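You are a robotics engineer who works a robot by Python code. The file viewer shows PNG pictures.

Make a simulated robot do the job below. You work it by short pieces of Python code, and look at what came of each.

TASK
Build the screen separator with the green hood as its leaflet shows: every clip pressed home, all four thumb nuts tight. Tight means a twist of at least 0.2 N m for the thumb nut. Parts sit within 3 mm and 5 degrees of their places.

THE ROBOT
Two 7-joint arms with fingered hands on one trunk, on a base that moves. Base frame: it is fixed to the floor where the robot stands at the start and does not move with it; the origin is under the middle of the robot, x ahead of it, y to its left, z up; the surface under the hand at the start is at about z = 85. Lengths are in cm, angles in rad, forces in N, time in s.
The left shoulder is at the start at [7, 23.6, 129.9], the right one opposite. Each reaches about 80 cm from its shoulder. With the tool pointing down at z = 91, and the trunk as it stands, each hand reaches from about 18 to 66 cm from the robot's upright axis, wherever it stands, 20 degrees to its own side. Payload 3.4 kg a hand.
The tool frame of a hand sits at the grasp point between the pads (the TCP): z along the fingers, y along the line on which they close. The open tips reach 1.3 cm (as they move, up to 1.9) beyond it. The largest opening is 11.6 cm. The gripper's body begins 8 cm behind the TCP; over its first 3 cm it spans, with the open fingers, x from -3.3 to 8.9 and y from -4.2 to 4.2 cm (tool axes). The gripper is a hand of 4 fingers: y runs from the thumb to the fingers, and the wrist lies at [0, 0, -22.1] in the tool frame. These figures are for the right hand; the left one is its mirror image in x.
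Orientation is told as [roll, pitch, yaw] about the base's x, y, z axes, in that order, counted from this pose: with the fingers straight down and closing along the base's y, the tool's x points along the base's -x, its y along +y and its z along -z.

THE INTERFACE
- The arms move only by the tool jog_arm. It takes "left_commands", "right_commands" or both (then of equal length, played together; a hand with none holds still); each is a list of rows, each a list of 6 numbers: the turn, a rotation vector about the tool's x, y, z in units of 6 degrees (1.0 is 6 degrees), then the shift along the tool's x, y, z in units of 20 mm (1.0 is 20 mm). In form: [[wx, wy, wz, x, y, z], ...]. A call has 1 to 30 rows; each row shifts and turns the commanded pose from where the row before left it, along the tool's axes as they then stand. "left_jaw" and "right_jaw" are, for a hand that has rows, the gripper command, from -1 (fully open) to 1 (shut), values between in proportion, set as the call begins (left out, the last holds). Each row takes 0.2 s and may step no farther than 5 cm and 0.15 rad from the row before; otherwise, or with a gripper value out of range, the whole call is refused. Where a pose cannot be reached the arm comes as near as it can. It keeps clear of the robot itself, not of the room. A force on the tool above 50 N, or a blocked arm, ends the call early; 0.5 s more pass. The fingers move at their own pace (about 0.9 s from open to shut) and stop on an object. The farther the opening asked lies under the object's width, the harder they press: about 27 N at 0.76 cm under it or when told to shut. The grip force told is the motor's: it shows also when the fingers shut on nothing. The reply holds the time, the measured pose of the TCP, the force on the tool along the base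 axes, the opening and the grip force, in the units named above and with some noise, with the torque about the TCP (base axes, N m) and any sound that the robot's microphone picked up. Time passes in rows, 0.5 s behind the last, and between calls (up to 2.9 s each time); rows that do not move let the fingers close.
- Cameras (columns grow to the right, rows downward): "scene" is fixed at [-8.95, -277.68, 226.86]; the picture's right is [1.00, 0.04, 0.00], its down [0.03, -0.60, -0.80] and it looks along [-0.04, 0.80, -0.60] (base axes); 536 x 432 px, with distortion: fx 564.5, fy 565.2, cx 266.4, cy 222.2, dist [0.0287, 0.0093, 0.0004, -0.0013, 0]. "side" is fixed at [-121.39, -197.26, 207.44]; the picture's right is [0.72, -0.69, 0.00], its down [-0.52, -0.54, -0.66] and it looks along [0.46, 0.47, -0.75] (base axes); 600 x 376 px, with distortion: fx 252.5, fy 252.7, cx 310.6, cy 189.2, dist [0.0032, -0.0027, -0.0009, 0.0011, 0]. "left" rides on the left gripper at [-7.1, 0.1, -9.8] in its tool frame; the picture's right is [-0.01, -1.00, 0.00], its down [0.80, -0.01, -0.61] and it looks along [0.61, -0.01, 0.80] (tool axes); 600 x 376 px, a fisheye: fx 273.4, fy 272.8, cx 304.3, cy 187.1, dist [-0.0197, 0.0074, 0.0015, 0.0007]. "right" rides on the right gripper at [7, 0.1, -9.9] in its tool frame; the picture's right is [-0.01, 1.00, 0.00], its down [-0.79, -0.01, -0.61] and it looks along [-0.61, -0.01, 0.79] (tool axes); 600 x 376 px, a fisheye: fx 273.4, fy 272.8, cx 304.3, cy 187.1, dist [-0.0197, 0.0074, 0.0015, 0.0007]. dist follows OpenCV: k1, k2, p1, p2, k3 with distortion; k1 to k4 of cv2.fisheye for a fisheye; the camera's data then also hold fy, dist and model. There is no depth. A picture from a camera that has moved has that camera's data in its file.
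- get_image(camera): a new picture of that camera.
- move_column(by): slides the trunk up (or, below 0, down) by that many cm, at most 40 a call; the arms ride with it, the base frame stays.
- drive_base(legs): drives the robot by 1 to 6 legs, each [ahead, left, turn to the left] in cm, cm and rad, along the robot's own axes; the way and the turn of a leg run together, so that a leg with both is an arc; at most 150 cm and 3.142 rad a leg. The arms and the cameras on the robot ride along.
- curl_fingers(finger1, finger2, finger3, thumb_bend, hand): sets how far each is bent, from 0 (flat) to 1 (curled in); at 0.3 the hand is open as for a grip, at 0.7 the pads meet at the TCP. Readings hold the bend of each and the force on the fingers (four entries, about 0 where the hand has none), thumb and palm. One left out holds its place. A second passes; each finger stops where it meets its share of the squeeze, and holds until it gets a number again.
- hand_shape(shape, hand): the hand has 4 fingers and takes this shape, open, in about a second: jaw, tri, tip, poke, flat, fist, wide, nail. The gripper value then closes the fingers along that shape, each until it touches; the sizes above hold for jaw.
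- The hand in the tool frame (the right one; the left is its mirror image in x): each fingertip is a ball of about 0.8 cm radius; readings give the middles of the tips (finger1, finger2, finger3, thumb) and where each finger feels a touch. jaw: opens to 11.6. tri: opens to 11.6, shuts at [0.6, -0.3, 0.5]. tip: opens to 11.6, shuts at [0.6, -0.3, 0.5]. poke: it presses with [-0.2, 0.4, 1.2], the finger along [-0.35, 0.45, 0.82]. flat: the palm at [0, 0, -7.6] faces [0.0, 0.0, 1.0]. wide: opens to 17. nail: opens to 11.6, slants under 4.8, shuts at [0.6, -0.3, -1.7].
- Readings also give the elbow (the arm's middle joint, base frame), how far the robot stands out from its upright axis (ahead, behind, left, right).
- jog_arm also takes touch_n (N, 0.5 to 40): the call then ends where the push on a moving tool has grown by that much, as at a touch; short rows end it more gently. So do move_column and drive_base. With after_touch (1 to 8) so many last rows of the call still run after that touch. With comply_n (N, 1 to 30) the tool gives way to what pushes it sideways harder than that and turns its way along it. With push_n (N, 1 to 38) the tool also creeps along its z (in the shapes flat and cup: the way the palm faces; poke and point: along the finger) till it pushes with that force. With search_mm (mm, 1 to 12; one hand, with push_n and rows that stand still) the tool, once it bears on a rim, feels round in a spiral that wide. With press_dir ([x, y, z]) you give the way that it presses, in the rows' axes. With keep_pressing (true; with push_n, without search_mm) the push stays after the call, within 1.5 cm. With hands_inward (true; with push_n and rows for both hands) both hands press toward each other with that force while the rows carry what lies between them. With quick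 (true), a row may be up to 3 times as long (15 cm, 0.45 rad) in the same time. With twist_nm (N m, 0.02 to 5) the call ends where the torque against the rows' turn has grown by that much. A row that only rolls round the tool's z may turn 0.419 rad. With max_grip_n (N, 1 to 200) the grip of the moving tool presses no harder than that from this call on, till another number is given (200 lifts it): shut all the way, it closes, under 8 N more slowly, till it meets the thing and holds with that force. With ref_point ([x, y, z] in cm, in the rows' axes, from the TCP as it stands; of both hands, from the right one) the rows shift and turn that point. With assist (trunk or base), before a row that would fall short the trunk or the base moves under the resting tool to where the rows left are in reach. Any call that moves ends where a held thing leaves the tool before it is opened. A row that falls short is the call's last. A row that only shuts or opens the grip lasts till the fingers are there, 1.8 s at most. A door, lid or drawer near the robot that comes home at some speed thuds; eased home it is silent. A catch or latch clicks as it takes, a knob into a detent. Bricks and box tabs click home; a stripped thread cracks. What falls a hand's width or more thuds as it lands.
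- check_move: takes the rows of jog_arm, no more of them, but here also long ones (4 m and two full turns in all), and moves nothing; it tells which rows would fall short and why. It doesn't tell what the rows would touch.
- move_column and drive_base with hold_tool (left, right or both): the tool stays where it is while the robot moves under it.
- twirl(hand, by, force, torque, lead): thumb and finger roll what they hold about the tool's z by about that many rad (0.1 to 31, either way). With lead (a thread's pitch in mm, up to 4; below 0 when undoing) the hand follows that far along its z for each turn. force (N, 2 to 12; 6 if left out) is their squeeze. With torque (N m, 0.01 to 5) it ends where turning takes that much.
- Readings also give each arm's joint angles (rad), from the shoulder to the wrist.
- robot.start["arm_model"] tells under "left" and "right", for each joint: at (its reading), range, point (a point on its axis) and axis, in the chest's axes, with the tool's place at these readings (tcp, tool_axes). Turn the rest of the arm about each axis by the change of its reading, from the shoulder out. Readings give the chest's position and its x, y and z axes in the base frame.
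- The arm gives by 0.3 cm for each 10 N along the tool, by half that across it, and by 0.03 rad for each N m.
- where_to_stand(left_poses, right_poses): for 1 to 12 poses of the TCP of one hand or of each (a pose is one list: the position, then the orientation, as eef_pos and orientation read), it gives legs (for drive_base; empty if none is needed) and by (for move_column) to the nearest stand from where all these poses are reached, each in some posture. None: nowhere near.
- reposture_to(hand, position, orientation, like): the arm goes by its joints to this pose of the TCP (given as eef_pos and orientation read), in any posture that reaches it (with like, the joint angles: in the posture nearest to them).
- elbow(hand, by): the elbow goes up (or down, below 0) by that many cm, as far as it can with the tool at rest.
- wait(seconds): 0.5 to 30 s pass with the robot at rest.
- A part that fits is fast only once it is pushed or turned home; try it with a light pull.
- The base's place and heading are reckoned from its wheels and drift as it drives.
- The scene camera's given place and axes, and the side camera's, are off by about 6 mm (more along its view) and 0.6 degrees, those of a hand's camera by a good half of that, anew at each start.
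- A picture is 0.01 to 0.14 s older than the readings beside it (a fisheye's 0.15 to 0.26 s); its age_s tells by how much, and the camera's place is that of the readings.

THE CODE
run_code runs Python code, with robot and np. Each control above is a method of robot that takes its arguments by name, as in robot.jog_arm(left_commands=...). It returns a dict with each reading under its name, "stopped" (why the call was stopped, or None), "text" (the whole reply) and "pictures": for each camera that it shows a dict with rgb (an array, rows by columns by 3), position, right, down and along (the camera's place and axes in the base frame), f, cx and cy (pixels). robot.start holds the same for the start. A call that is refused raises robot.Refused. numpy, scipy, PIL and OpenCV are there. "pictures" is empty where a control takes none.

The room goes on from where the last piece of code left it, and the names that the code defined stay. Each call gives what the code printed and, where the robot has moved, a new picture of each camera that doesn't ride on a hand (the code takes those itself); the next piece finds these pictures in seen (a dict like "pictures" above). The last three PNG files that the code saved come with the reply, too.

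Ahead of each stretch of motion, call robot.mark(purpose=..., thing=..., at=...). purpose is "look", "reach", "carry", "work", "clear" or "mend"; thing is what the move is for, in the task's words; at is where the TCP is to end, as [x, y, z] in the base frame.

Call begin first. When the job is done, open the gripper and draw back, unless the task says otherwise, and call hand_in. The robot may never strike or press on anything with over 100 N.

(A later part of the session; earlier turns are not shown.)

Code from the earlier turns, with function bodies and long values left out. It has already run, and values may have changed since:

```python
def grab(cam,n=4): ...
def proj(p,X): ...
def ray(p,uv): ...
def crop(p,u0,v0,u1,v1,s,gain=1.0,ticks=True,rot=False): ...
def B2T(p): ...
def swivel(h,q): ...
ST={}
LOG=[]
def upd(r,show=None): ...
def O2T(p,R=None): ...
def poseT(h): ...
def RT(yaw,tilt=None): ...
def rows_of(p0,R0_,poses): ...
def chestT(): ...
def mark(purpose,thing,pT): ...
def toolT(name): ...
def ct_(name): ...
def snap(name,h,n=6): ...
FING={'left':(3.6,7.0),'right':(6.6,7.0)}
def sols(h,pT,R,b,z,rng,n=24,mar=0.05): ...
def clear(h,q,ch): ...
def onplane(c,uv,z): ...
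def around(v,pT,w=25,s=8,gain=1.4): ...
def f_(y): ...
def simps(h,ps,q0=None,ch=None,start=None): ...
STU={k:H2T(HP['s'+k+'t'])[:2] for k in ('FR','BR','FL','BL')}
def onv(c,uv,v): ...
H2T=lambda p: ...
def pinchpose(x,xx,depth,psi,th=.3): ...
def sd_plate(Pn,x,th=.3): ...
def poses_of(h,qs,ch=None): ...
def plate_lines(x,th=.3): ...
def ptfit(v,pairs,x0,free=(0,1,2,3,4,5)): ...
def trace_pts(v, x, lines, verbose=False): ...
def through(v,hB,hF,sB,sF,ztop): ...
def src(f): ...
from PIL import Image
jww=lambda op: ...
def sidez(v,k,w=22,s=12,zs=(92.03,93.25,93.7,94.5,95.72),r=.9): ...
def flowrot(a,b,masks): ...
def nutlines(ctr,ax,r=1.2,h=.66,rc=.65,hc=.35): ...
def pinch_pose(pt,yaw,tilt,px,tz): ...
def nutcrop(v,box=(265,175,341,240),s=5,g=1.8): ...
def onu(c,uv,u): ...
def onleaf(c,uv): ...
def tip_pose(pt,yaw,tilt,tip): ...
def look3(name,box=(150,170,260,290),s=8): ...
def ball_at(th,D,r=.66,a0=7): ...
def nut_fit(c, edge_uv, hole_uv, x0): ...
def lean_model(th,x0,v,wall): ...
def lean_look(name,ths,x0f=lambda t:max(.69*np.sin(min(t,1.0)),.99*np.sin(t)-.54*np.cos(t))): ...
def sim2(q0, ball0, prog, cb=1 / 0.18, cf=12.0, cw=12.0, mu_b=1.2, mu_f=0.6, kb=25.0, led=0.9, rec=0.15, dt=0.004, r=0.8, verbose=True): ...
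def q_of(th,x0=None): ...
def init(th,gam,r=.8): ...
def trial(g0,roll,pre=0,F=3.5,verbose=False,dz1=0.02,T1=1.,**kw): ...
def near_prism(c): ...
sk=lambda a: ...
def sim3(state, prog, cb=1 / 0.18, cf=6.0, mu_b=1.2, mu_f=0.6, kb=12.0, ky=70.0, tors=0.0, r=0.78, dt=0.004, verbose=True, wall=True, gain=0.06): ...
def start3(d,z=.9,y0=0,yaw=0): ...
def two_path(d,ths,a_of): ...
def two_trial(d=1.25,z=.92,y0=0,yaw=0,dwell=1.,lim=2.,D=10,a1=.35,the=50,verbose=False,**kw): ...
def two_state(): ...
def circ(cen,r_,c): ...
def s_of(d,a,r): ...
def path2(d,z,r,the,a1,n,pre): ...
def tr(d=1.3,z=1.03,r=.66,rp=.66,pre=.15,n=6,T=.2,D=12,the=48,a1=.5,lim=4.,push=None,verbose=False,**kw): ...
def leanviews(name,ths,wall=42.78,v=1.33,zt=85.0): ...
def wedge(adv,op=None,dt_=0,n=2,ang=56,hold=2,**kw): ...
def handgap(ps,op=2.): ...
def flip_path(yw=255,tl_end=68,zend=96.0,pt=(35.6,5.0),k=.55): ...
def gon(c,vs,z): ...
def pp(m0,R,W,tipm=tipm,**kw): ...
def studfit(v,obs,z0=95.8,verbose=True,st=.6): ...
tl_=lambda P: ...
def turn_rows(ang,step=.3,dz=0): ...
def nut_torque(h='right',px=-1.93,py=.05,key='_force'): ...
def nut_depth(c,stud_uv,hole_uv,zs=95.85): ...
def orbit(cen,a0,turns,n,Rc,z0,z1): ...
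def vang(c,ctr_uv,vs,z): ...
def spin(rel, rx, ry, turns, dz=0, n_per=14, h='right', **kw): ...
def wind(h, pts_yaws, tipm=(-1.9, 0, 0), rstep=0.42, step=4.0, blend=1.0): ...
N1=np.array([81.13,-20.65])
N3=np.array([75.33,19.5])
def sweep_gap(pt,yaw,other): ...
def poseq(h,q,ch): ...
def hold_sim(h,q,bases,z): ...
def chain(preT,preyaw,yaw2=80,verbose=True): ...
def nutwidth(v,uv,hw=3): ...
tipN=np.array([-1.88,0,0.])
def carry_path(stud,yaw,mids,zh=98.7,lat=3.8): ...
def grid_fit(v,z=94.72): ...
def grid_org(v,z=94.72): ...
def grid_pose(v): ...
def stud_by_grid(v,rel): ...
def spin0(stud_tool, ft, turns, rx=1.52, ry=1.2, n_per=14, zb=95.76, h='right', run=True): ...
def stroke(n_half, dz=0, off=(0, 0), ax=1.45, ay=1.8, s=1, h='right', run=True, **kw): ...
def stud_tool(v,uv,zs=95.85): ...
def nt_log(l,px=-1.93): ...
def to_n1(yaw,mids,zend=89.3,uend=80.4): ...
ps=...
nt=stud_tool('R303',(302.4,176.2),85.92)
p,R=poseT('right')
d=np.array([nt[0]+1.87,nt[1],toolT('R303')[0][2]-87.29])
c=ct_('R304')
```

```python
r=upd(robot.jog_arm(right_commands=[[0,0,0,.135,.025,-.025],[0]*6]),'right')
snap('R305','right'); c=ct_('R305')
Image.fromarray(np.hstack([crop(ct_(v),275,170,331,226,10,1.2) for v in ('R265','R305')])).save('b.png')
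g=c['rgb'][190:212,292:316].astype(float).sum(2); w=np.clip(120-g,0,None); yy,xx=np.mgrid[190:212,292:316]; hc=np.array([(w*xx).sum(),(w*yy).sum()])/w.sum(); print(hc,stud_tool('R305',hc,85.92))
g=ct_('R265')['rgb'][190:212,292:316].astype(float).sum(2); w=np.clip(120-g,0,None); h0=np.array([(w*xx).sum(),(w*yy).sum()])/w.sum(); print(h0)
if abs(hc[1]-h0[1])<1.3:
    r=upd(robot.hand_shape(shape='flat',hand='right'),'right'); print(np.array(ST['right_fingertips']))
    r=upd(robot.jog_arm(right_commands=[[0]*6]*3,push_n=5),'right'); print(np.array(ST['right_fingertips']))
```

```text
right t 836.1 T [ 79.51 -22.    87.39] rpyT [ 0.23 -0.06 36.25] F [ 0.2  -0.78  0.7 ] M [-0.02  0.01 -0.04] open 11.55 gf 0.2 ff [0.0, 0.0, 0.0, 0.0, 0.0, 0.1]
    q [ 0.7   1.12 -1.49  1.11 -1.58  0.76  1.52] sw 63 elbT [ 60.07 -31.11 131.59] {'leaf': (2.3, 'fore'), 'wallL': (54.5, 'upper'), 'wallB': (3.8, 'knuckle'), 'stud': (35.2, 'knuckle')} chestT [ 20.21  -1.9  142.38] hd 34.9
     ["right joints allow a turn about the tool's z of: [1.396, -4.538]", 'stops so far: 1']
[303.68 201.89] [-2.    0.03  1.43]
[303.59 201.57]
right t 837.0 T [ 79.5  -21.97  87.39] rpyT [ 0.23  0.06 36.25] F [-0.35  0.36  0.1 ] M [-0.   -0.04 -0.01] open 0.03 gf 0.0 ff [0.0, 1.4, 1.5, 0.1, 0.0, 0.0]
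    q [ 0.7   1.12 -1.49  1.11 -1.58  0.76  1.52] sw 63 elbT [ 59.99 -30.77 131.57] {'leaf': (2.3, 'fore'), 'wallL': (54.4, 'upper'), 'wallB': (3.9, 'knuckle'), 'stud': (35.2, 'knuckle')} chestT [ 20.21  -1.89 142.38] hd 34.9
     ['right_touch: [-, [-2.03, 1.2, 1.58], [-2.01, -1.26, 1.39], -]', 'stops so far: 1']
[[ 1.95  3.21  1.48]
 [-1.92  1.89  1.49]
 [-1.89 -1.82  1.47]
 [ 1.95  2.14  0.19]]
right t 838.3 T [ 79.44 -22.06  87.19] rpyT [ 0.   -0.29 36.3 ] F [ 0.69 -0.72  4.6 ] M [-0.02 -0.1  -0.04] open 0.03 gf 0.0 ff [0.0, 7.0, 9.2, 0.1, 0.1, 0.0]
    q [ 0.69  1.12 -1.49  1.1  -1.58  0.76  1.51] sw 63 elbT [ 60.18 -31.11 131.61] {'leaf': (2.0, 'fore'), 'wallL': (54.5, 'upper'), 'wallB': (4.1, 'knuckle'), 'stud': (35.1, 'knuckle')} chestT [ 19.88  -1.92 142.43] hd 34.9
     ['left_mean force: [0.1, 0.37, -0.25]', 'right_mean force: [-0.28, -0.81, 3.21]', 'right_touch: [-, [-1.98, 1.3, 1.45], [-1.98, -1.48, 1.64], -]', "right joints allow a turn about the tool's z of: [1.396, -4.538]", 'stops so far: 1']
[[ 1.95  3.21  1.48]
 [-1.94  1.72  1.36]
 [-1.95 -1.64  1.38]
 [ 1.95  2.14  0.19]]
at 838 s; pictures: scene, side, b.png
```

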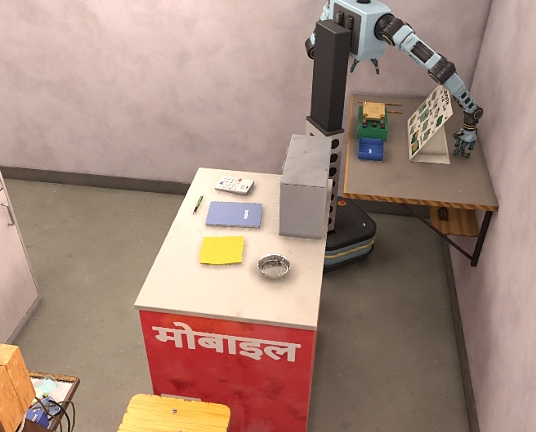

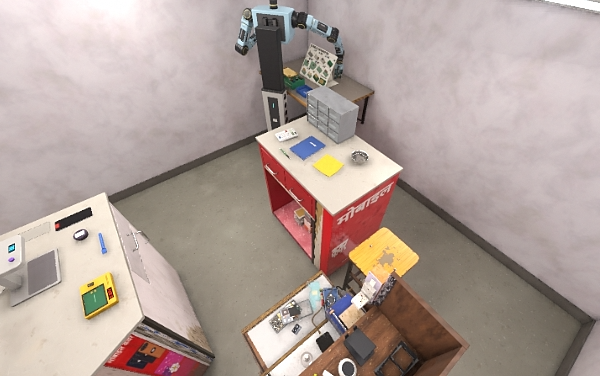

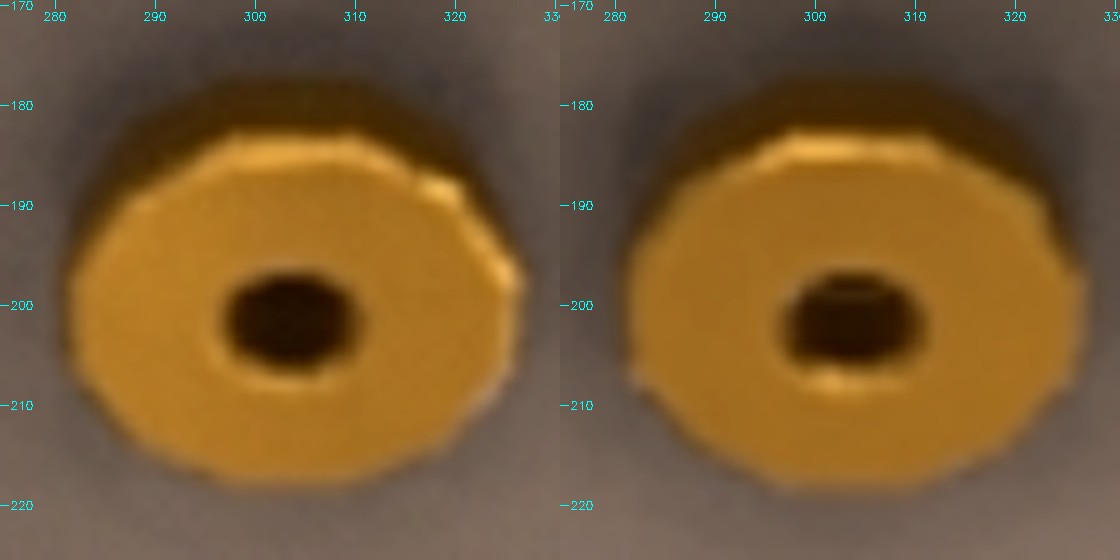

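```python
FING['right']=(3.2,5.9)
p,R=poseT('right'); m0=p+R@tipN
for yf in (240,250,260,270,285):
    Rf=RT(yf); print(yf,handgap([(np.r_[STU['FL'],z]-Rf@tipN,Rf) for z in (97.1,98.7)],2.),handgap([(np.r_[STU['FL'],z]-Rf@tipN+Rf[:,1]*k,Rf) for z in (96.3,) for k in (-2,2)],11.6))
yf=255; Rf=RT(yf); end=np.r_[STU['FL'],98.75]+Rf[:,1]*3.8
W=[(m0+[0,0,3],42,0),((80.8,-20.7,103),70,0),((79.8,-20,116),92,0),((72,-14,118.5),116,0),((62.5,-4,117.5),148,0),((53,5,108),190,0),((44,8.5,101.5),225,0),(end+Rf[:,1]*2.5+[0,0,.6],247,0),(end,yf,0)]
ps=pp(m0,R,W,tipm=tipN,step=4.6,rstep=.146,blend=3.); qs=simps('right',ps); cl=[clear('right',q_,chestT()) for q_ in qs]
print(len(ps),'sw',[round(swivel('right',q_)) for q_ in qs],[c_['leaf'][0] for c_ in cl],min(c_['wallB'] for c_ in cl),np.array(qs)[:,3].max(),qs[-1].round(2),handgap(ps))
print(robot.check_move(right_commands=rows_of(p,R,ps))['text'][:200])
pt=[(np.r_[STU['FL'],97.2]-RT(y)@tipN,RT(y)) for y in np.linspace(255,60,27)]
q2=simps('right',pt,q0=qs[-1],start=ps[-1]); print([(round(y),q_.round(2).tolist()) for y,q_ in zip(np.linspace(255,60,27),q2)][::5])
```

```text
240 5.0 4.7
250 3.6 4.2
260 2.5 3.7
270 1.8 3.6
285 1.8 3.6
28 sw [64, 66, 68, 70, 73, 77, 81, 83, 84, 85, 86, 87, 89, 92, 94, 96, 98, 100, 102, 104, 106, 108, 109, 111, 112, 114, 115, 116] [3.4, 4.1, 3.1, 3.7, 4.4, 4.2, 6.3, 6.4, 5.5, 5.5, 5.8, 5.7, 5.4, 5.1, 5.0, 5.4, 6.3, 7.3, 7.8, 7.8, 8.9, 9.9, 10.9, 11.4, 11.1, 10.9, 11.1, 11.4] (3.5, 'knuckle') 2.3471229197453627 [ 0.92  0.23 -1.86  2.01 -2.33  1.5  -0.36] 5.8
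every row is in reach
right fingertips at the last pose, as now bent (base frame): [[40.0, 8.1, 97.0], [37.2, 5.2, 97.1], [34.0, 6.4, 97.1], [39.0, 8.5, 98.3]]
[(255, [0.85, 0.1, -1.89, 1.91, -2.38, 1.5, -0.31]), (218, [0.71, 0.19, -1.78, 1.94, -2.49, 1.59, 0.22]), (180, [0.55, 0.25, -1.66, 1.98, -2.62, 1.67, 0.76]), (142, [0.36, 0.28, -1.54, 2.02, -2.77, 1.74, 1.3]), (105, [0.28, 0.28, -1.51, 2.03, -2.84, 1.76, 1.92]), (68, [0.29, 0.25, -1.55, 2.02, -2.84, 1.77, 2.61])]
at 838 s; pictures: scene, side
```

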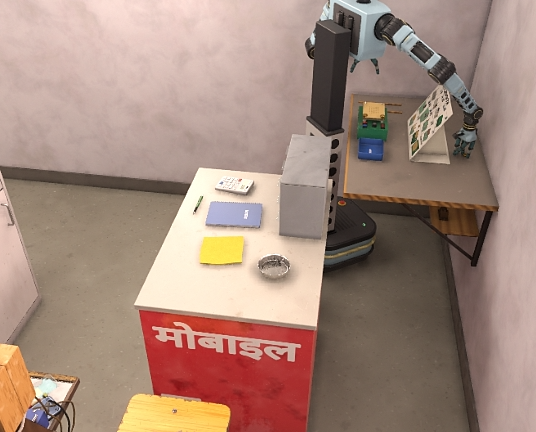

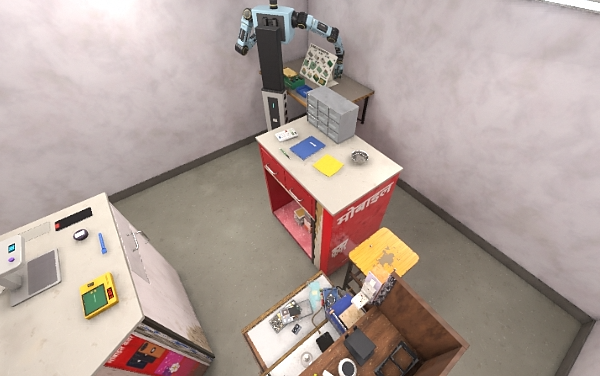

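```python
mark('carry','thumb nut',np.r_[STU['FL'],98]-Rf@tipN)
r=upd(robot.jog_arm(right_commands=rows_of(p,R,ps)+[[0]*6]),'right'); print(np.array(ST['right_fingertips']))
snap('R306','right'); c=ct_('R306'); Image.fromarray(crop(c,0,0,600,376,2,1.2)).save('a.png')
Image.fromarray(around('R306',np.r_[STU['FL'],95.6],24,18,1.1)).save('b.png')
relFL=np.array([-4.45,7.74,1.13]); relBL=np.array([4.27,7.73,1.13])
print(stud_by_grid('R306',relFL),proj(c,np.r_[STU['FL'],95.85]))
```

```text
right t 845.1 T [34.98 11.27 98.37] rpyT [   0.23   -0.11 -104.81] F [-0.86 -1.22 -0.9 ] M [0.01 0.   0.02] open 0.03 gf 0.0 ff [0.1, 0.0, 0.1, 0.0, 0.1, 0.0]
    q [ 0.92  0.22 -1.87  2.01 -2.34  1.5  -0.36] sw 116 elbT [ 58.11  -7.95 124.81] {'leaf': (11.1, 'elbow'), 'wallL': (20.4, 'cam'), 'wallB': (25.2, 'elbow'), 'stud': (1.5, 'tip')} chestT [ 20.05  -1.54 142.16] hd 34.9
     ["right joints allow a turn about the tool's z of: [3.84, -3.142]", 'heard: thud', 'stops so far: 1']
[[ 1.95  3.21  1.48]
 [-1.99  1.    1.29]
 [-1.87 -1.17  1.47]
 [ 1.93  2.    0.15]]
[-1.7  -3.85  2.6 ] [238.62 188.1 ]
at 845 s; pictures: scene, side, a.png, b.png
```

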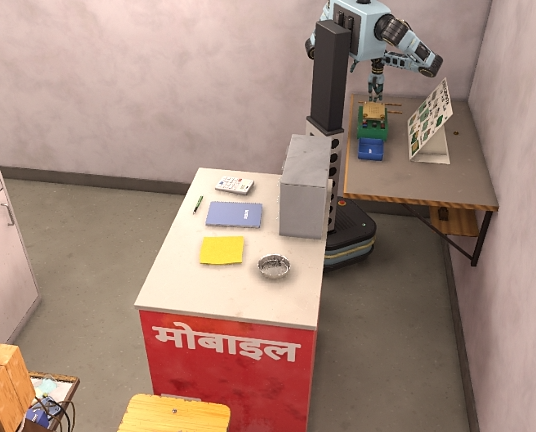

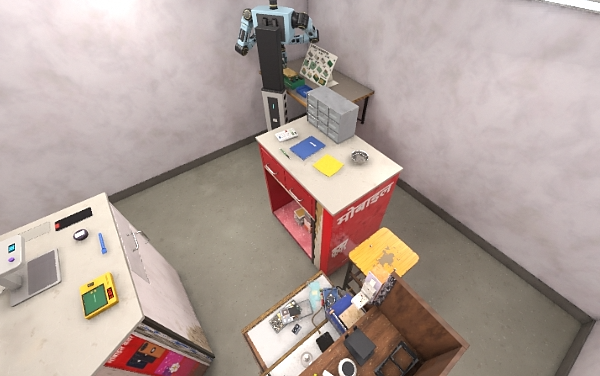

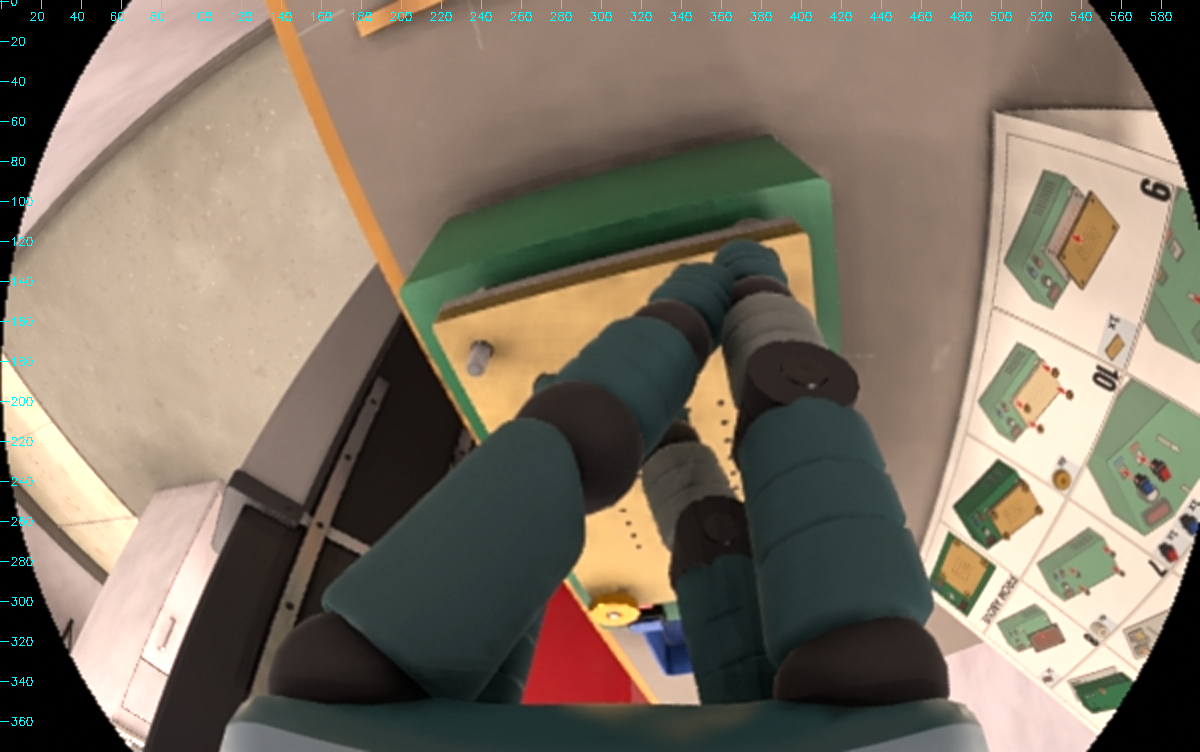

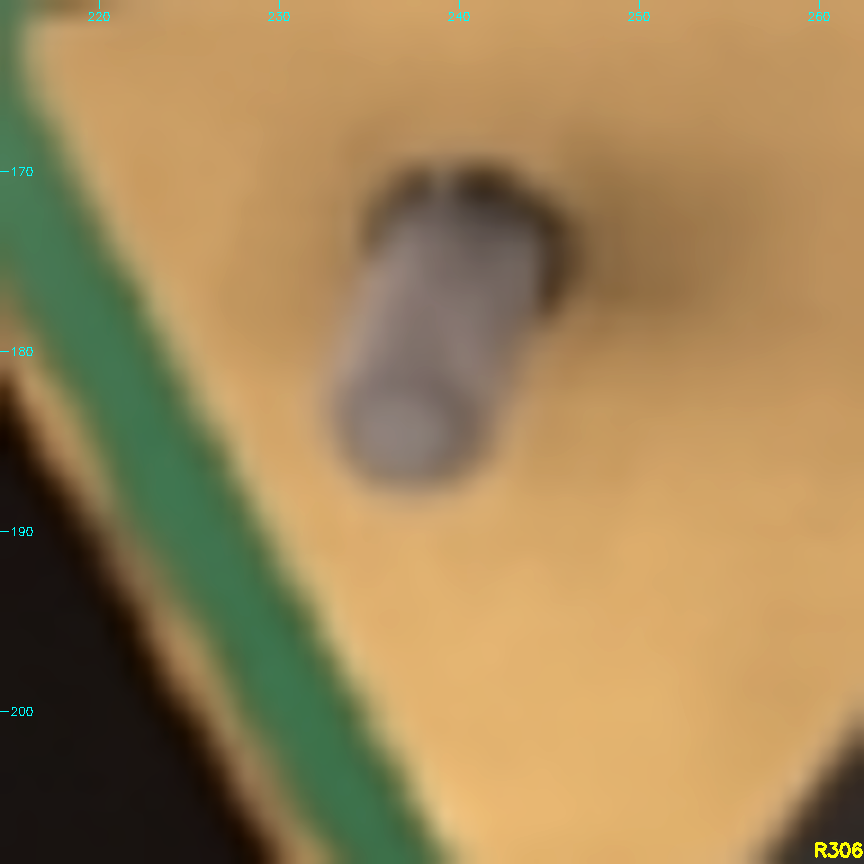

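```python
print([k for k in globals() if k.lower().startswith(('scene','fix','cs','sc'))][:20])
ps_=grab('scene',8) if 'grab' in globals() else None
print(ps_.keys())
Image.fromarray(crop(ps_,400,70,510,200,8,1.3)).save('a.png')
pd_=grab('side',8); Image.fromarray(crop(pd_,280,30,390,130,9,1.3)).save('b.png')
print(r['text'][-300:])
```

```text
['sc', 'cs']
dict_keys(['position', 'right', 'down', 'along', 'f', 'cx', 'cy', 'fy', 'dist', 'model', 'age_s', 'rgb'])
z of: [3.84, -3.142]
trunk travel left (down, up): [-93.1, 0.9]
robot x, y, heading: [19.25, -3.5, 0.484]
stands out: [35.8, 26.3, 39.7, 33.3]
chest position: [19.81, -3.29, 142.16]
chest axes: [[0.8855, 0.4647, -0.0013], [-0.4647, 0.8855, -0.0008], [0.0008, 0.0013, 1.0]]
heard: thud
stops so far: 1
at 845 s; pictures: a.png, b.png
```

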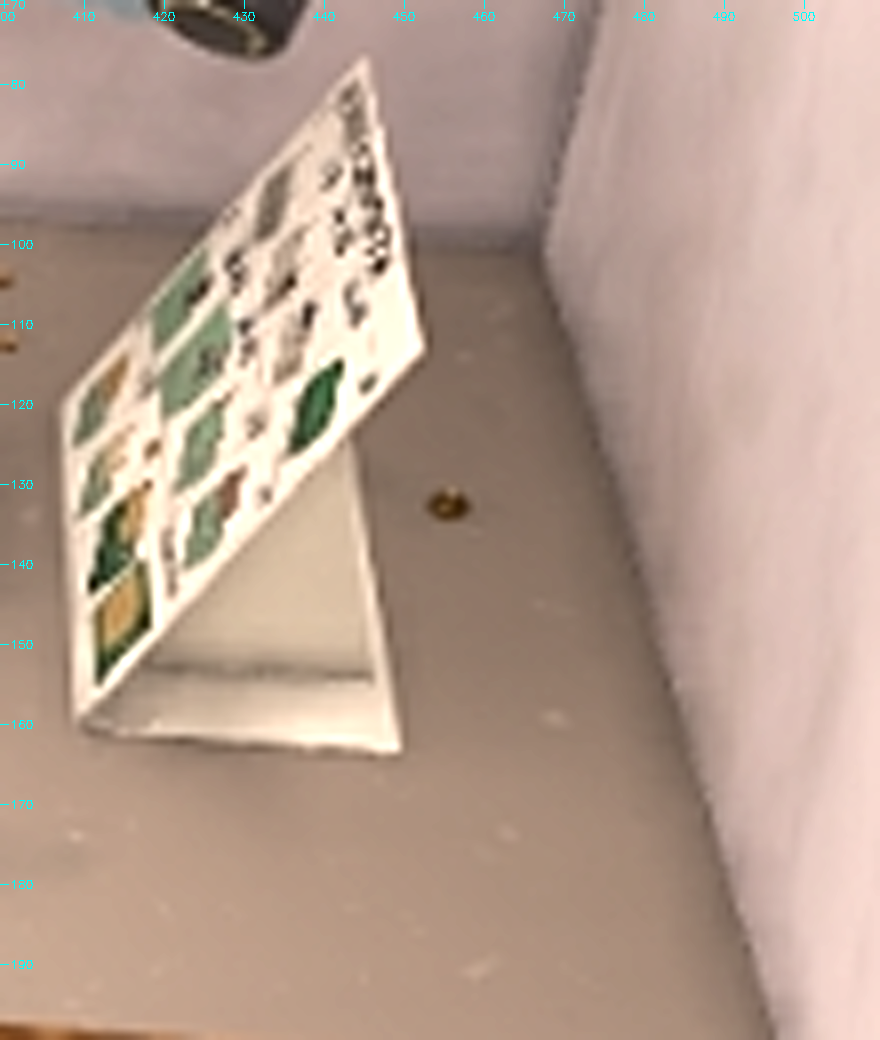

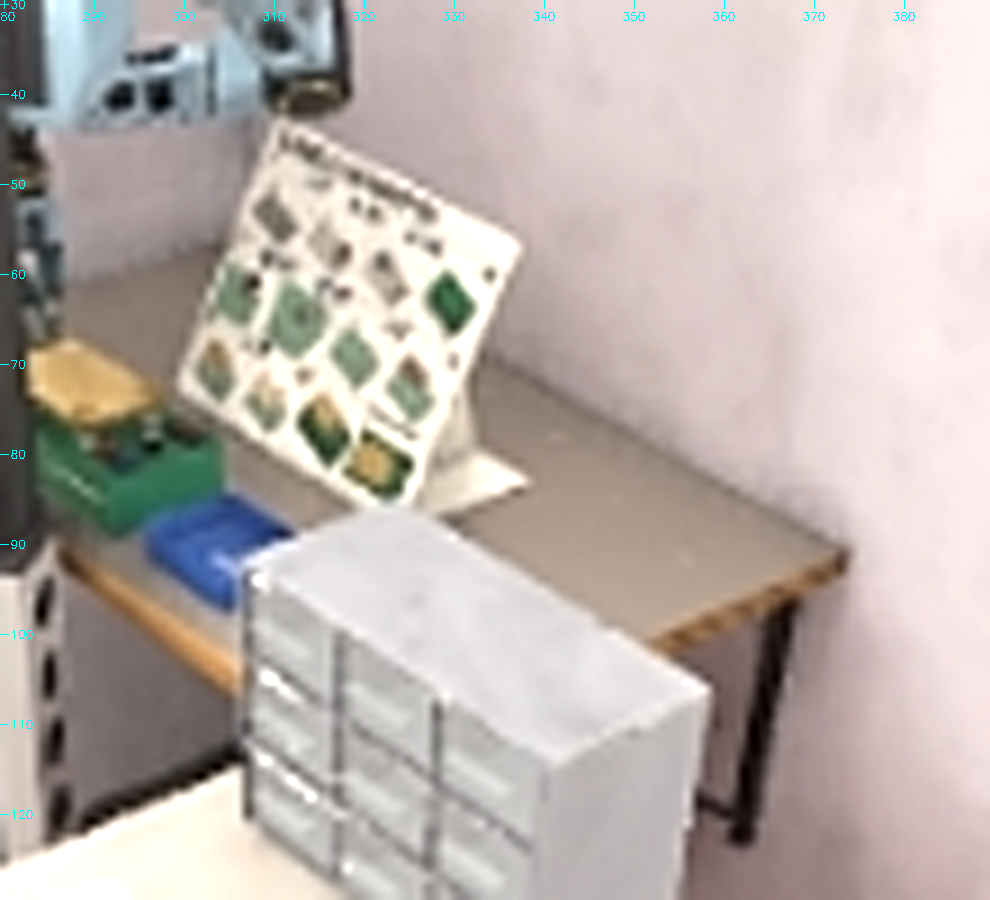

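```python
def sceneT(uv,z=85.6):
    d=ray(ps_,uv); P=ps_['position']+d*(z-ps_['position'][2])/d[2]; return P
a=sceneT((455.1,132.3)); b=sceneT((464.7,155)); 
print(a,b, B2T(a),B2T(b))
for i,l in enumerate(LOG):
    if 230<=i<256 or l.get('right_shape')=='nail':
        if 'right_fingertips' not in l: continue
        f=np.array(l['right_fingertips']); 
        print(i,l['time'],np.round(O2T(l['right_eef_pos']),2),l['right_opening'],f.round(1).tolist(),l['right_finger forces'][:5],l.get('right_shape',''),l.get('right_touch'),np.round(l['right_force'],0))
```

```text
[79.16 -4.96 85.6 ] [ 78.59 -28.85  85.6 ] [79.22  3.75 85.6 ] [ 81.28 -20.05  85.6 ]
230 504.1 [ 41.84 -23.8  104.18] 11.5 [[1.9, 6.5, 0.5], [-1.9, 6.6, 0.5], [-2.0, -6.5, 0.5], [1.8, -6.5, 0.5]] [0.1, 0.0, 0.0, 0.0, 0.0] nail None [-0.  1. -1.]
231 510.5 [46.63 -0.93 89.99] 3.53 [[1.9, 2.5, -1.7], [-1.9, 2.6, -1.7], [-1.8, -2.5, -1.7], [1.8, -2.4, -1.6]] [0.1, 0.1, 0.0, 0.0, 0.0] nail None [-0. -1. -0.]
232 512.0 [46.62 -0.89 84.91] 3.53 [[1.9, 2.5, -1.7], [-1.9, 2.6, -1.7], [-1.8, -2.5, -1.7], [1.8, -2.4, -1.6]] [0.0, 0.0, 0.0, 0.0, 0.1] nail None [-1.  0.  0.]
233 513.0 [46.72 -0.76 84.77] 3.53 [[1.9, 2.5, -1.7], [-1.9, 2.6, -1.7], [-1.8, -2.5, -1.7], [1.8, -2.4, -1.6]] [0.0, 0.1, 0.0, 0.0, 0.1] nail None [0. 0. 1.]
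234 514.5 [46.51 -1.02 84.33] 3.53 [[1.9, 2.5, -1.7], [-1.9, 2.6, -1.7], [-1.8, -2.5, -1.7], [1.8, -2.4, -1.6]] [0.0, 0.1, 0.0, 0.0, 0.0] nail None [-1. -1.  1.]
235 515.5 [46.51 -1.03 84.33] 3.53 [[1.9, 2.5, -1.7], [-1.9, 2.6, -1.7], [-1.8, -2.5, -1.7], [1.8, -2.4, -1.6]] [0.1, 0.0, 0.1, 0.0, 0.0] nail None [0. 0. 0.]
236 516.5 [46.48 -0.74 84.24] 3.49 [[1.9, 2.5, -1.7], [-1.9, 2.6, -1.7], [-1.8, -2.5, -1.7], [1.8, -2.4, -1.6]] [0.5, 0.0, 0.4, 0.0, 0.1] nail [[1.96, 2.4, -0.69], None, [-1.59, -2.42, -0.78], None] [ 0. -0.  1.]
237 519.0 [46.48 -0.8  84.06] 1.75 [[1.9, 1.8, -1.7], [-1.9, 1.0, -2.2], [-1.9, -0.9, -2.2], [1.8, -1.8, -1.8]] [11.8, 0.0, 0.1, 0.1, 10.4] nail [[1.81, 1.24, -1.77], None, None, [1.82, -1.19, -1.9]] [-1. -1.  3.]
238 520.6 [46.57 -0.82 87.53] 1.47 [[1.9, 1.2, -2.1], [-1.9, 1.0, -2.2], [-1.9, -0.9, -2.2], [1.8, -1.4, -2.0]] [0.2, 0.0, 0.0, 0.1, 0.1] nail None [ 0. -1. -1.]
239 521.5 [46.57 -0.84 87.55] 1.08 [[1.9, 1.3, -1.8], [-1.9, 1.3, -1.8], [-1.9, -1.3, -1.8], [1.8, -1.3, -1.7]] [0.0, 0.0, 0.0, 0.1, 0.1] nail None [-0.  0. -0.]
240 522.2 [46.67 -0.9  87.7 ] 1.08 [[1.9, 1.3, -1.8], [-1.9, 1.3, -1.8], [-1.9, -1.3, -1.8], [1.8, -1.3, -1.7]] [0.0, 0.0, 0.0, 0.0, 0.1] nail None [-0.  0.  0.]
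241 523.5 [48.04  1.52 89.54] 3.51 [[1.9, 2.4, -1.7], [-2.0, 2.5, -1.6], [-1.9, -2.5, -1.7], [1.8, -2.5, -1.7]] [0.1, 0.1, 0.1, 0.0, 0.1] nail None [-0.  1.  0.]
242 525.2 [48.04  1.5  89.56] 3.47 [[1.9, 2.4, -1.7], [-2.0, 2.5, -1.6], [-1.9, -2.5, -1.7], [1.8, -2.5, -1.7]] [0.0, 0.1, 0.0, 0.1, 0.0] nail None [ 0. -1.  0.]
243 526.1 [48.03  1.5  89.53] 0.01 [[1.8, 3.0, 1.5], [-1.9, 1.1, 1.4], [-1.9, -1.3, 1.3], [1.9, 2.0, 0.3]] [0.0, 0.0, 0.0, 0.0, 0.0] flat None [-0.  0.  0.]
244 527.5 [48.04  1.5  89.52] 2.03 [[1.9, 4.2, 1.4], [-1.8, 3.0, 1.4], [-1.8, -3.2, 1.4], [1.9, 0.6, 0.7]] [0.1, 0.1, 0.0, 0.1, 0.0] fingers None [ 0. -1. -1.]
245 528.1 [48.04  1.5  89.52] 3.98 [[2.0, 4.5, 1.3], [-1.9, 3.8, 1.5], [-1.8, -3.8, 1.4], [1.8, -0.9, 1.2]] [0.0, 0.0, 0.1, 0.0, 0.1] fingers None [-1.  0. -0.]
246 529.7 [48.3   1.26 88.6 ] 0.0 [[2.0, 3.2, 1.5], [-1.9, 1.1, 1.4], [-1.9, -1.2, 1.4], [1.9, 2.1, 0.2]] [0.0, 0.0, 0.0, 0.1, 0.0] flat None [-0. -0. -1.]
247 530.6 [48.3   1.27 88.61] 11.57 [[1.9, 6.5, 0.5], [-2.0, 6.3, 0.7], [-1.9, -6.3, 0.6], [1.9, -6.4, 0.6]] [0.0, 0.1, 0.0, 0.0, 0.0] jaw None [ 0.  0. -1.]
248 532.4 [48.33  1.27 86.97] 3.41 [[1.9, 2.6, 0.4], [-1.9, 2.6, 0.5], [-1.9, -2.6, 0.5], [1.8, -2.4, 0.5]] [0.0, 0.0, 0.1, 0.0, 0.0] jaw None [ 0. -0. -0.]
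249 534.2 [48.2   1.18 86.53] 3.41 [[1.9, 2.6, 0.4], [-1.9, 2.6, 0.5], [-1.9, -2.6, 0.5], [1.9, -2.4, 0.6]] [0.0, 1.3, 0.9, 0.0, 0.0] jaw [None, [-2.34, 2.78, 1.43], [-2.3, -2.83, 1.36], None] [-0.  1.  2.]
250 536.1 [48.2   1.14 86.55] 0.28 [[1.9, 0.9, 0.5], [-1.9, 1.7, 0.5], [-1.9, -1.8, 0.4], [2.0, -0.5, 0.4]] [0.0, 4.3, 3.7, 0.0, 0.2] jaw [None, [-1.95, 1.34, 0.74], [-2.01, -1.31, 0.89], None] [-0. -0.  3.]
251 537.1 [48.26  1.08 87.27] 0.11 [[1.9, 0.9, 0.5], [-2.0, 1.2, 0.3], [-1.9, -1.2, 0.3], [2.0, -0.5, 0.4]] [0.0, 0.0, 0.0, 0.0, 0.0] jaw None [ 2.  0. -0.]
252 538.1 [48.27  1.1  87.28] 0.02 [[1.9, 0.9, 0.5], [-2.0, 0.9, 0.3], [-1.9, -1.1, 0.2], [1.9, -0.6, 0.4]] [0.0, 0.0, 0.1, 0.0, 0.1] jaw None [-1.  0. -1.]
253 539.5 [50.24  1.83 88.65] 0.02 [[1.9, 0.9, 0.5], [-2.0, 0.9, 0.3], [-1.9, -1.1, 0.2], [1.9, -0.6, 0.4]] [0.1, 0.1, 0.1, 0.0, 0.0] jaw None [-0.  0.  1.]
254 540.4 [50.24  1.81 88.65] 0.0 [[1.9, 3.0, 1.5], [-1.9, 1.1, 1.3], [-1.9, -1.3, 1.5], [1.8, 2.0, 0.1]] [0.0, 0.0, 0.1, 0.1, 0.0] flat None [-0.  0.  0.]
255 541.8 [50.24  1.81 88.65] 0.0 [[1.8, 1.8, 1.5], [-1.9, 1.1, 1.3], [-1.8, -1.2, 1.4], [1.9, 0.7, 0.9]] [0.1, 0.0, 0.0, 0.0, 0.0] fingers None [ 0.  0. -1.]
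at 845 s; pictures: none, as the robot has not moved
```

```python
ND=np.array([79.05,3.15]); FING['right']=(6.6,7.4)
def table_reach(pt,b,yaws=(30,60,90,120),rng=(10,110)):
    for yaw in yaws:
        Rr=RT(yaw); pT=np.r_[pt,87.2]-Rr@[-1.87,0,0]; o,ch=sols('right',pT,Rr,b,142.5,rng,n=36,mar=.08); out=[]
        for s,q in o:
            if q[5]<0 or q[1]<-.1: continue
            cl=clear('right',q,ch); out.append((s,cl['leaf'][0]))
        print('  ',yaw,clear('right',o[0][1],ch)['wallB'] if o else None,out,o[len(o)//2][1].round(2) if o else '')
for b in ((19.95,-1.75,34.9),(20.2,10,35),(18.1,4,45)):
    print(b,'ND'); table_reach(ND,b); print(b,'N3'); table_reach(N3,b)
```

```text
(19.95, -1.75, 34.9) ND
   30 (6.2, 'knuckle') [(40, 2.1), (50, 1.9), (60, 1.7), (70, 1.4), (80, 1.0), (90, 0.5), (100, -0.0), (110, -0.6)] [ 0.96  0.59 -1.68  0.9   1.41 -0.91 -1.09]
   60 (3.9, 'knuckle') [(40, 2.5), (50, 2.3), (60, 2.1), (70, 1.8), (80, 1.3), (90, 0.8), (100, 0.3), (110, -0.2)] [ 0.95  0.59 -1.66  0.88  1.42 -0.91 -1.65]
   90 (3.0, 'knuckle') [(40, 3.0), (50, 2.8), (60, 2.5), (70, 2.1), (80, 1.7), (90, 1.3), (100, 0.7), (110, 0.1)] [ 0.95  0.57 -1.65  0.81  1.45 -0.92 -2.23]
   120 (2.0, 'knuckle') [(40, 3.2), (50, 3.0), (60, 2.8), (70, 2.5), (80, 2.1), (90, 1.6), (100, 1.1), (110, 0.6)] [ 0.96  0.52 -1.65  0.72  1.49 -0.92 -2.81]
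(19.95, -1.75, 34.9) N3
   30 None [] 
   60 None [] 
   90 None [] 
   120 None [] 
(20.2, 10, 35) ND
   30 (6.2, 'knuckle') [(40, 2.6), (50, 2.2), (60, 1.9), (70, 1.4), (80, 0.9), (90, 0.1), (100, -0.6), (110, -1.3)] [ 0.72  0.93 -1.41  1.18  1.28 -0.9  -1.17]
   60 (3.9, 'knuckle') [(40, 2.9), (50, 2.6), (60, 2.3), (70, 1.8), (80, 1.1), (90, 0.4), (100, -0.3), (110, -1.0)] [ 0.72  0.93 -1.39  1.14  1.29 -0.9  -1.74]
   90 (3.1, 'knuckle') [(40, 3.5), (50, 3.2), (60, 2.8), (70, 2.2), (80, 1.6), (90, 0.9), (100, 0.2), (110, -0.6)] [ 0.73  0.91 -1.39  1.09  1.32 -0.9  -2.31]
   120 (2.0, 'knuckle') [(40, 4.1), (50, 3.7), (60, 3.2), (70, 2.7), (80, 2.1), (90, 1.4), (100, 0.6), (110, -0.2)] [ 0.9   0.88 -1.66  1.03 -1.65  0.83  0.29]
(20.2, 10, 35) N3
   30 (9.9, 'knuckle') [(50, 0.9), (60, 0.4), (70, -0.0), (80, -0.5), (90, -0.9), (100, -1.4), (110, -1.8)] [ 1.    0.51 -1.77  0.98 -1.77  0.91  2.25]
   60 (7.6, 'knuckle') [(50, 0.8), (60, 0.4), (70, -0.0), (80, -0.4), (90, -0.9), (100, -1.3), (110, -1.8)] [ 1.    0.53 -1.76  0.97 -1.76  0.91  1.69]
   90 (6.8, 'knuckle') [(50, 1.1), (60, 0.7), (70, 0.4), (80, -0.0), (90, -0.4), (100, -0.8), (110, -1.4)] [ 0.99  0.51 -1.74  0.92 -1.74  0.91  1.12]
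   120 (5.7, 'knuckle') [(40, 1.8), (50, 1.6), (60, 1.3), (70, 0.9), (80, 0.5), (90, 0.0), (100, -0.5), (110, -1.0)] [ 0.99  0.48 -1.74  0.85  1.44 -0.91 -2.6 ]
(18.1, 4, 45) ND
   30 (6.2, 'knuckle') [(40, 2.6), (50, 2.3), (60, 2.0), (70, 1.6), (80, 1.0), (90, 0.3), (100, -0.4), (110, -1.1)] [ 0.61  0.99 -1.26  1.16  1.28 -0.9  -1.12]
   60 (3.9, 'knuckle') [(40, 3.0), (50, 2.7), (60, 2.4), (70, 2.0), (80, 1.3), (90, 0.6), (100, -0.1), (110, -0.8)] [ 0.6   0.99 -1.24  1.13  1.3  -0.9  -1.69]
   90 (3.1, 'knuckle') [(40, 3.6), (50, 3.3), (60, 2.9), (70, 2.4), (80, 1.8), (90, 1.1), (100, 0.4), (110, -0.4)] [ 0.61  0.97 -1.24  1.08  1.33 -0.9  -2.26]
   120 (2.0, 'knuckle') [(40, 4.1), (50, 3.8), (60, 3.4), (70, 2.9), (80, 2.3), (90, 1.5), (100, 0.8), (110, -0.0)] [ 0.8   0.96 -1.54  1.02 -1.64  0.83  0.34]
(18.1, 4, 45) N3
   30 (9.9, 'knuckle') [(40, 1.0), (50, 0.7), (60, 0.3), (70, -0.1), (80, -0.5), (90, -0.9), (100, -1.3), (110, -1.7)] [ 0.97  0.57 -1.69  0.89  1.42 -0.91 -0.9 ]
   60 (7.6, 'knuckle') [(40, 0.9), (50, 0.6), (60, 0.2), (70, -0.1), (80, -0.5), (90, -0.9), (100, -1.3), (110, -1.7)] [ 0.96  0.58 -1.67  0.88  1.42 -0.91 -1.46]
   90 (6.8, 'knuckle') [(40, 1.1), (50, 0.8), (60, 0.6), (70, 0.2), (80, -0.1), (90, -0.4), (100, -0.8), (110, -1.3)] [ 0.96  0.57 -1.66  0.83  1.44 -0.92 -2.03]
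   120 (5.7, 'knuckle') [(40, 1.5), (50, 1.3), (60, 1.1), (70, 0.7), (80, 0.4), (90, -0.0), (100, -0.5), (110, -0.9)] [ 0.96  0.53 -1.65  0.74  1.48 -0.92 -2.62]
at 845 s; pictures: none, as the robot has not moved
```

```python
p,R=poseT('right'); m0=p+R@tipN
W=[(m0+[1.5,0,2],250,0),((44,8.5,102.5),220,0),((52.5,7,110),183,0),((61,4.5,119),148,0),((77,3,119),100,0)]
ps=pp(m0,R,W,tipm=tipN,step=4.6,rstep=.146,blend=3.); qs=simps('right',ps); cl=[clear('right',q_,chestT()) for q_ in qs]
print(len(ps),'sw',[round(swivel('right',q_)) for q_ in qs],[c_['leaf'][0] for c_ in cl],min(c_['wallB'] for c_ in cl),np.array(qs)[:,3].max(),qs[-1].round(2),handgap(ps,11.6))
cm=robot.check_move(right_commands=rows_of(p,R,ps)); print(cm['text'][:100])
W2=[((78.8,3.1,115),95,0),((79,3.15,100),92,0),((79,3.15,87.2),90,0)]
ps2=pp(ps[-1][0]+ps[-1][1]@tipN,ps[-1][1],W2,tipm=tipN,step=4,rstep=.146,blend=3.); q2=simps('right',ps2,q0=qs[-1],start=ps[-1]); cl2=[clear('right',q_,chestT()) for q_ in q2]
print('sw',[round(swivel('right',q_)) for q_ in q2],[c_['leaf'] for c_ in cl2],q2[-1].round(2))
```

```text
20 sw [115, 114, 113, 112, 111, 110, 109, 108, 107, 106, 105, 104, 103, 103, 103, 103, 103, 104, 104, 105] [11.0, 10.8, 10.8, 11.0, 10.2, 9.8, 9.6, 9.4, 9.2, 9.2, 7.7, 6.4, 6.1, 6.4, 6.4, 7.0, 7.1, 6.5, 6.4, 6.4] (4.8, 'knuckle') 2.253508416894743 [ 1.16  1.02 -1.07  1.7  -1.77  1.73  1.05] 6.8
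every row is in reach
right fingertips at the last pose, as now bent (base frame): [[73.9, -10.0, 11
sw [104, 103, 102, 101, 100, 99, 99, 98, 99, 99] [(5.0, 'tip'), (2.5, 'tip'), (2.2, 'tip'), (1.6, 'knuckle'), (3.3, 'knuckle'), (4.9, 'knuckle'), (5.3, 'hand'), (4.5, 'fore'), (1.9, 'fore'), (0.7, 'fore')] [ 0.78  0.58 -1.26  0.87 -1.99  1.05  0.9 ]
at 845 s; pictures: scene, side
```

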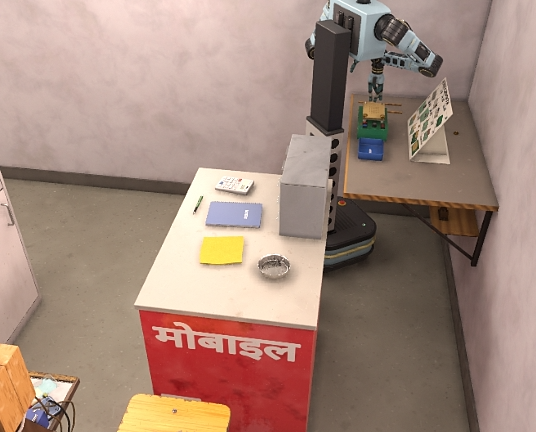

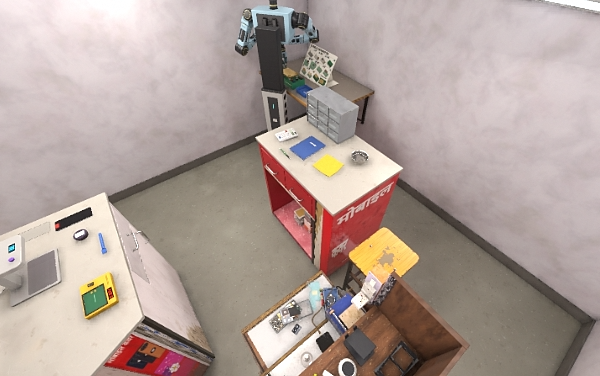

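```python
mark('mend','thumb nut',ps[-1][0])
r=upd(robot.hand_shape(shape='jaw',hand='right'))
r=upd(robot.jog_arm(right_commands=rows_of(p,R,ps)),'right')
snap('R307','right'); c=ct_('R307'); Image.fromarray(crop(c,0,0,600,376,2,1.2)).save('a.png')
Image.fromarray(np.hstack([around('R307',np.r_[ND,85.6],20,14,1.1),around('R307',np.r_[N3,85.6],20,14,1.1)])).save('b.png')
```

```text
right t 851.2 T [ 77.41   1.04 118.99] rpyT [-0.11 -0.34 99.79] F [0.4  0.05 0.1 ] M [-0.04  0.05 -0.04] open 11.61 gf 0.1 ff [0.0, 0.0, 0.0, 0.0, 0.0, 0.0]
    q [ 1.14  1.03 -1.05  1.72 -1.77  1.74  1.05] sw 105 elbT [ 64.48 -26.72 136.85] {'leaf': (6.4, 'tip'), 'wallL': (37.8, 'hand'), 'wallB': (5.0, 'knuckle'), 'stud': (37.7, 'tip')} chestT [ 20.04  -1.75 142.06] hd 34.9
     ["right joints allow a turn about the tool's z of: [1.92, -4.014]", 'stops so far: 1']
at 851 s; pictures: scene, side, a.png, b.png
```

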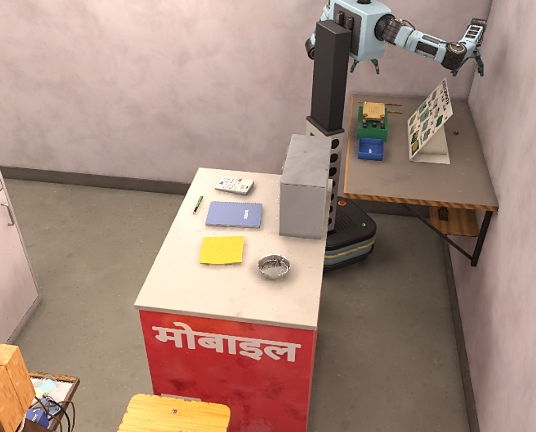

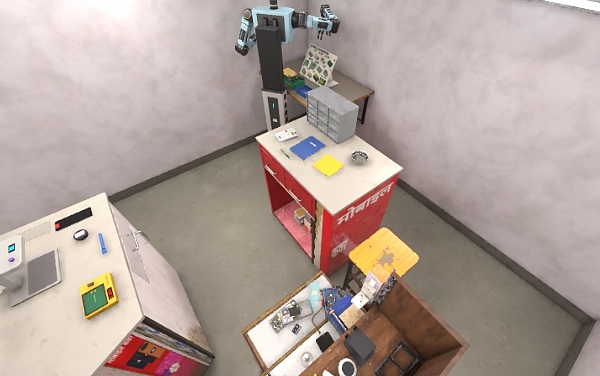

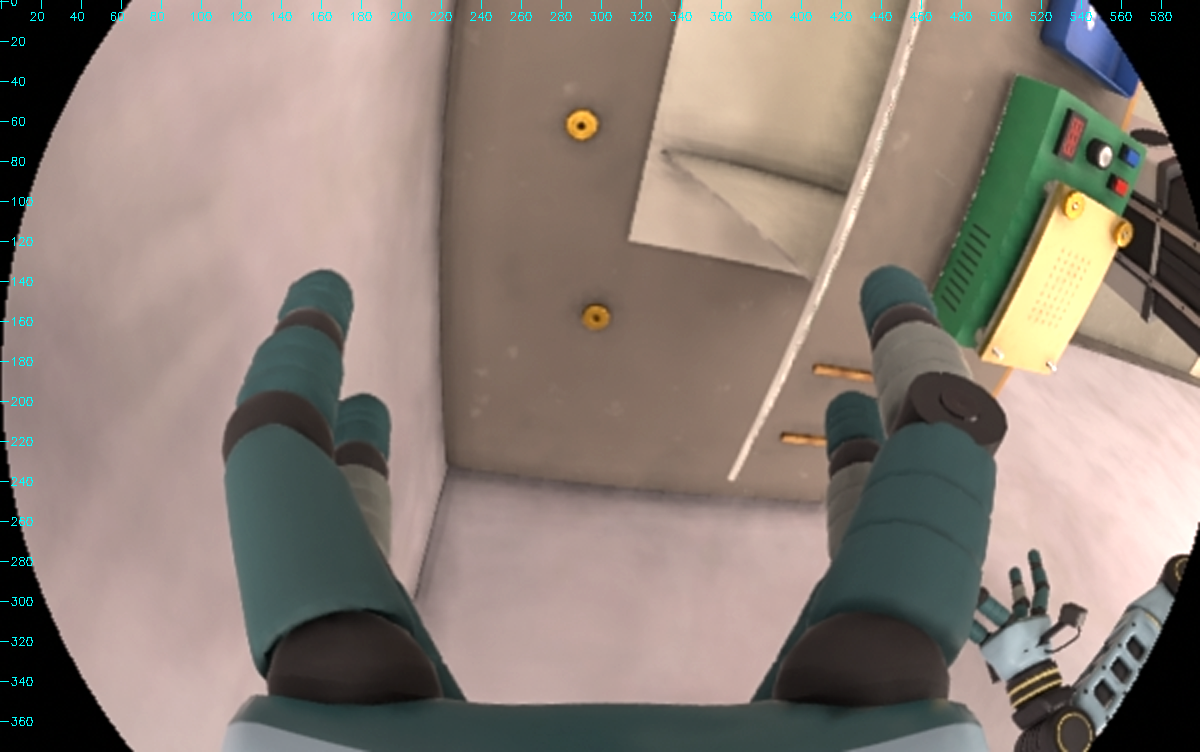

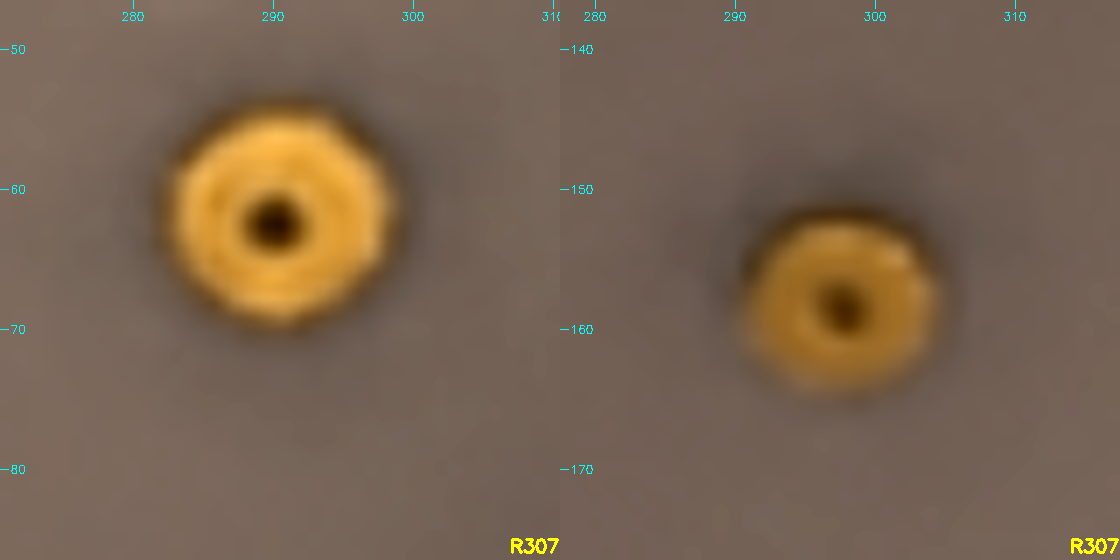

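```python
snap('R308','right',n=16)
Image.fromarray(np.hstack([around('R302',np.r_[N1,85.6],14,20,1.0),around('R308',np.r_[ND,85.6],14,20,1.0)])).save('b.png')
a=grab('scene',16); Image.fromarray(crop(a,443,120,468,145,24,2.0)).save('a.png')
print(onplane(ct_('R308'),(290.2,61.7),85.55))
```

```text
[79.23  2.31 85.55]
at 851 s; pictures: b.png, a.png
```

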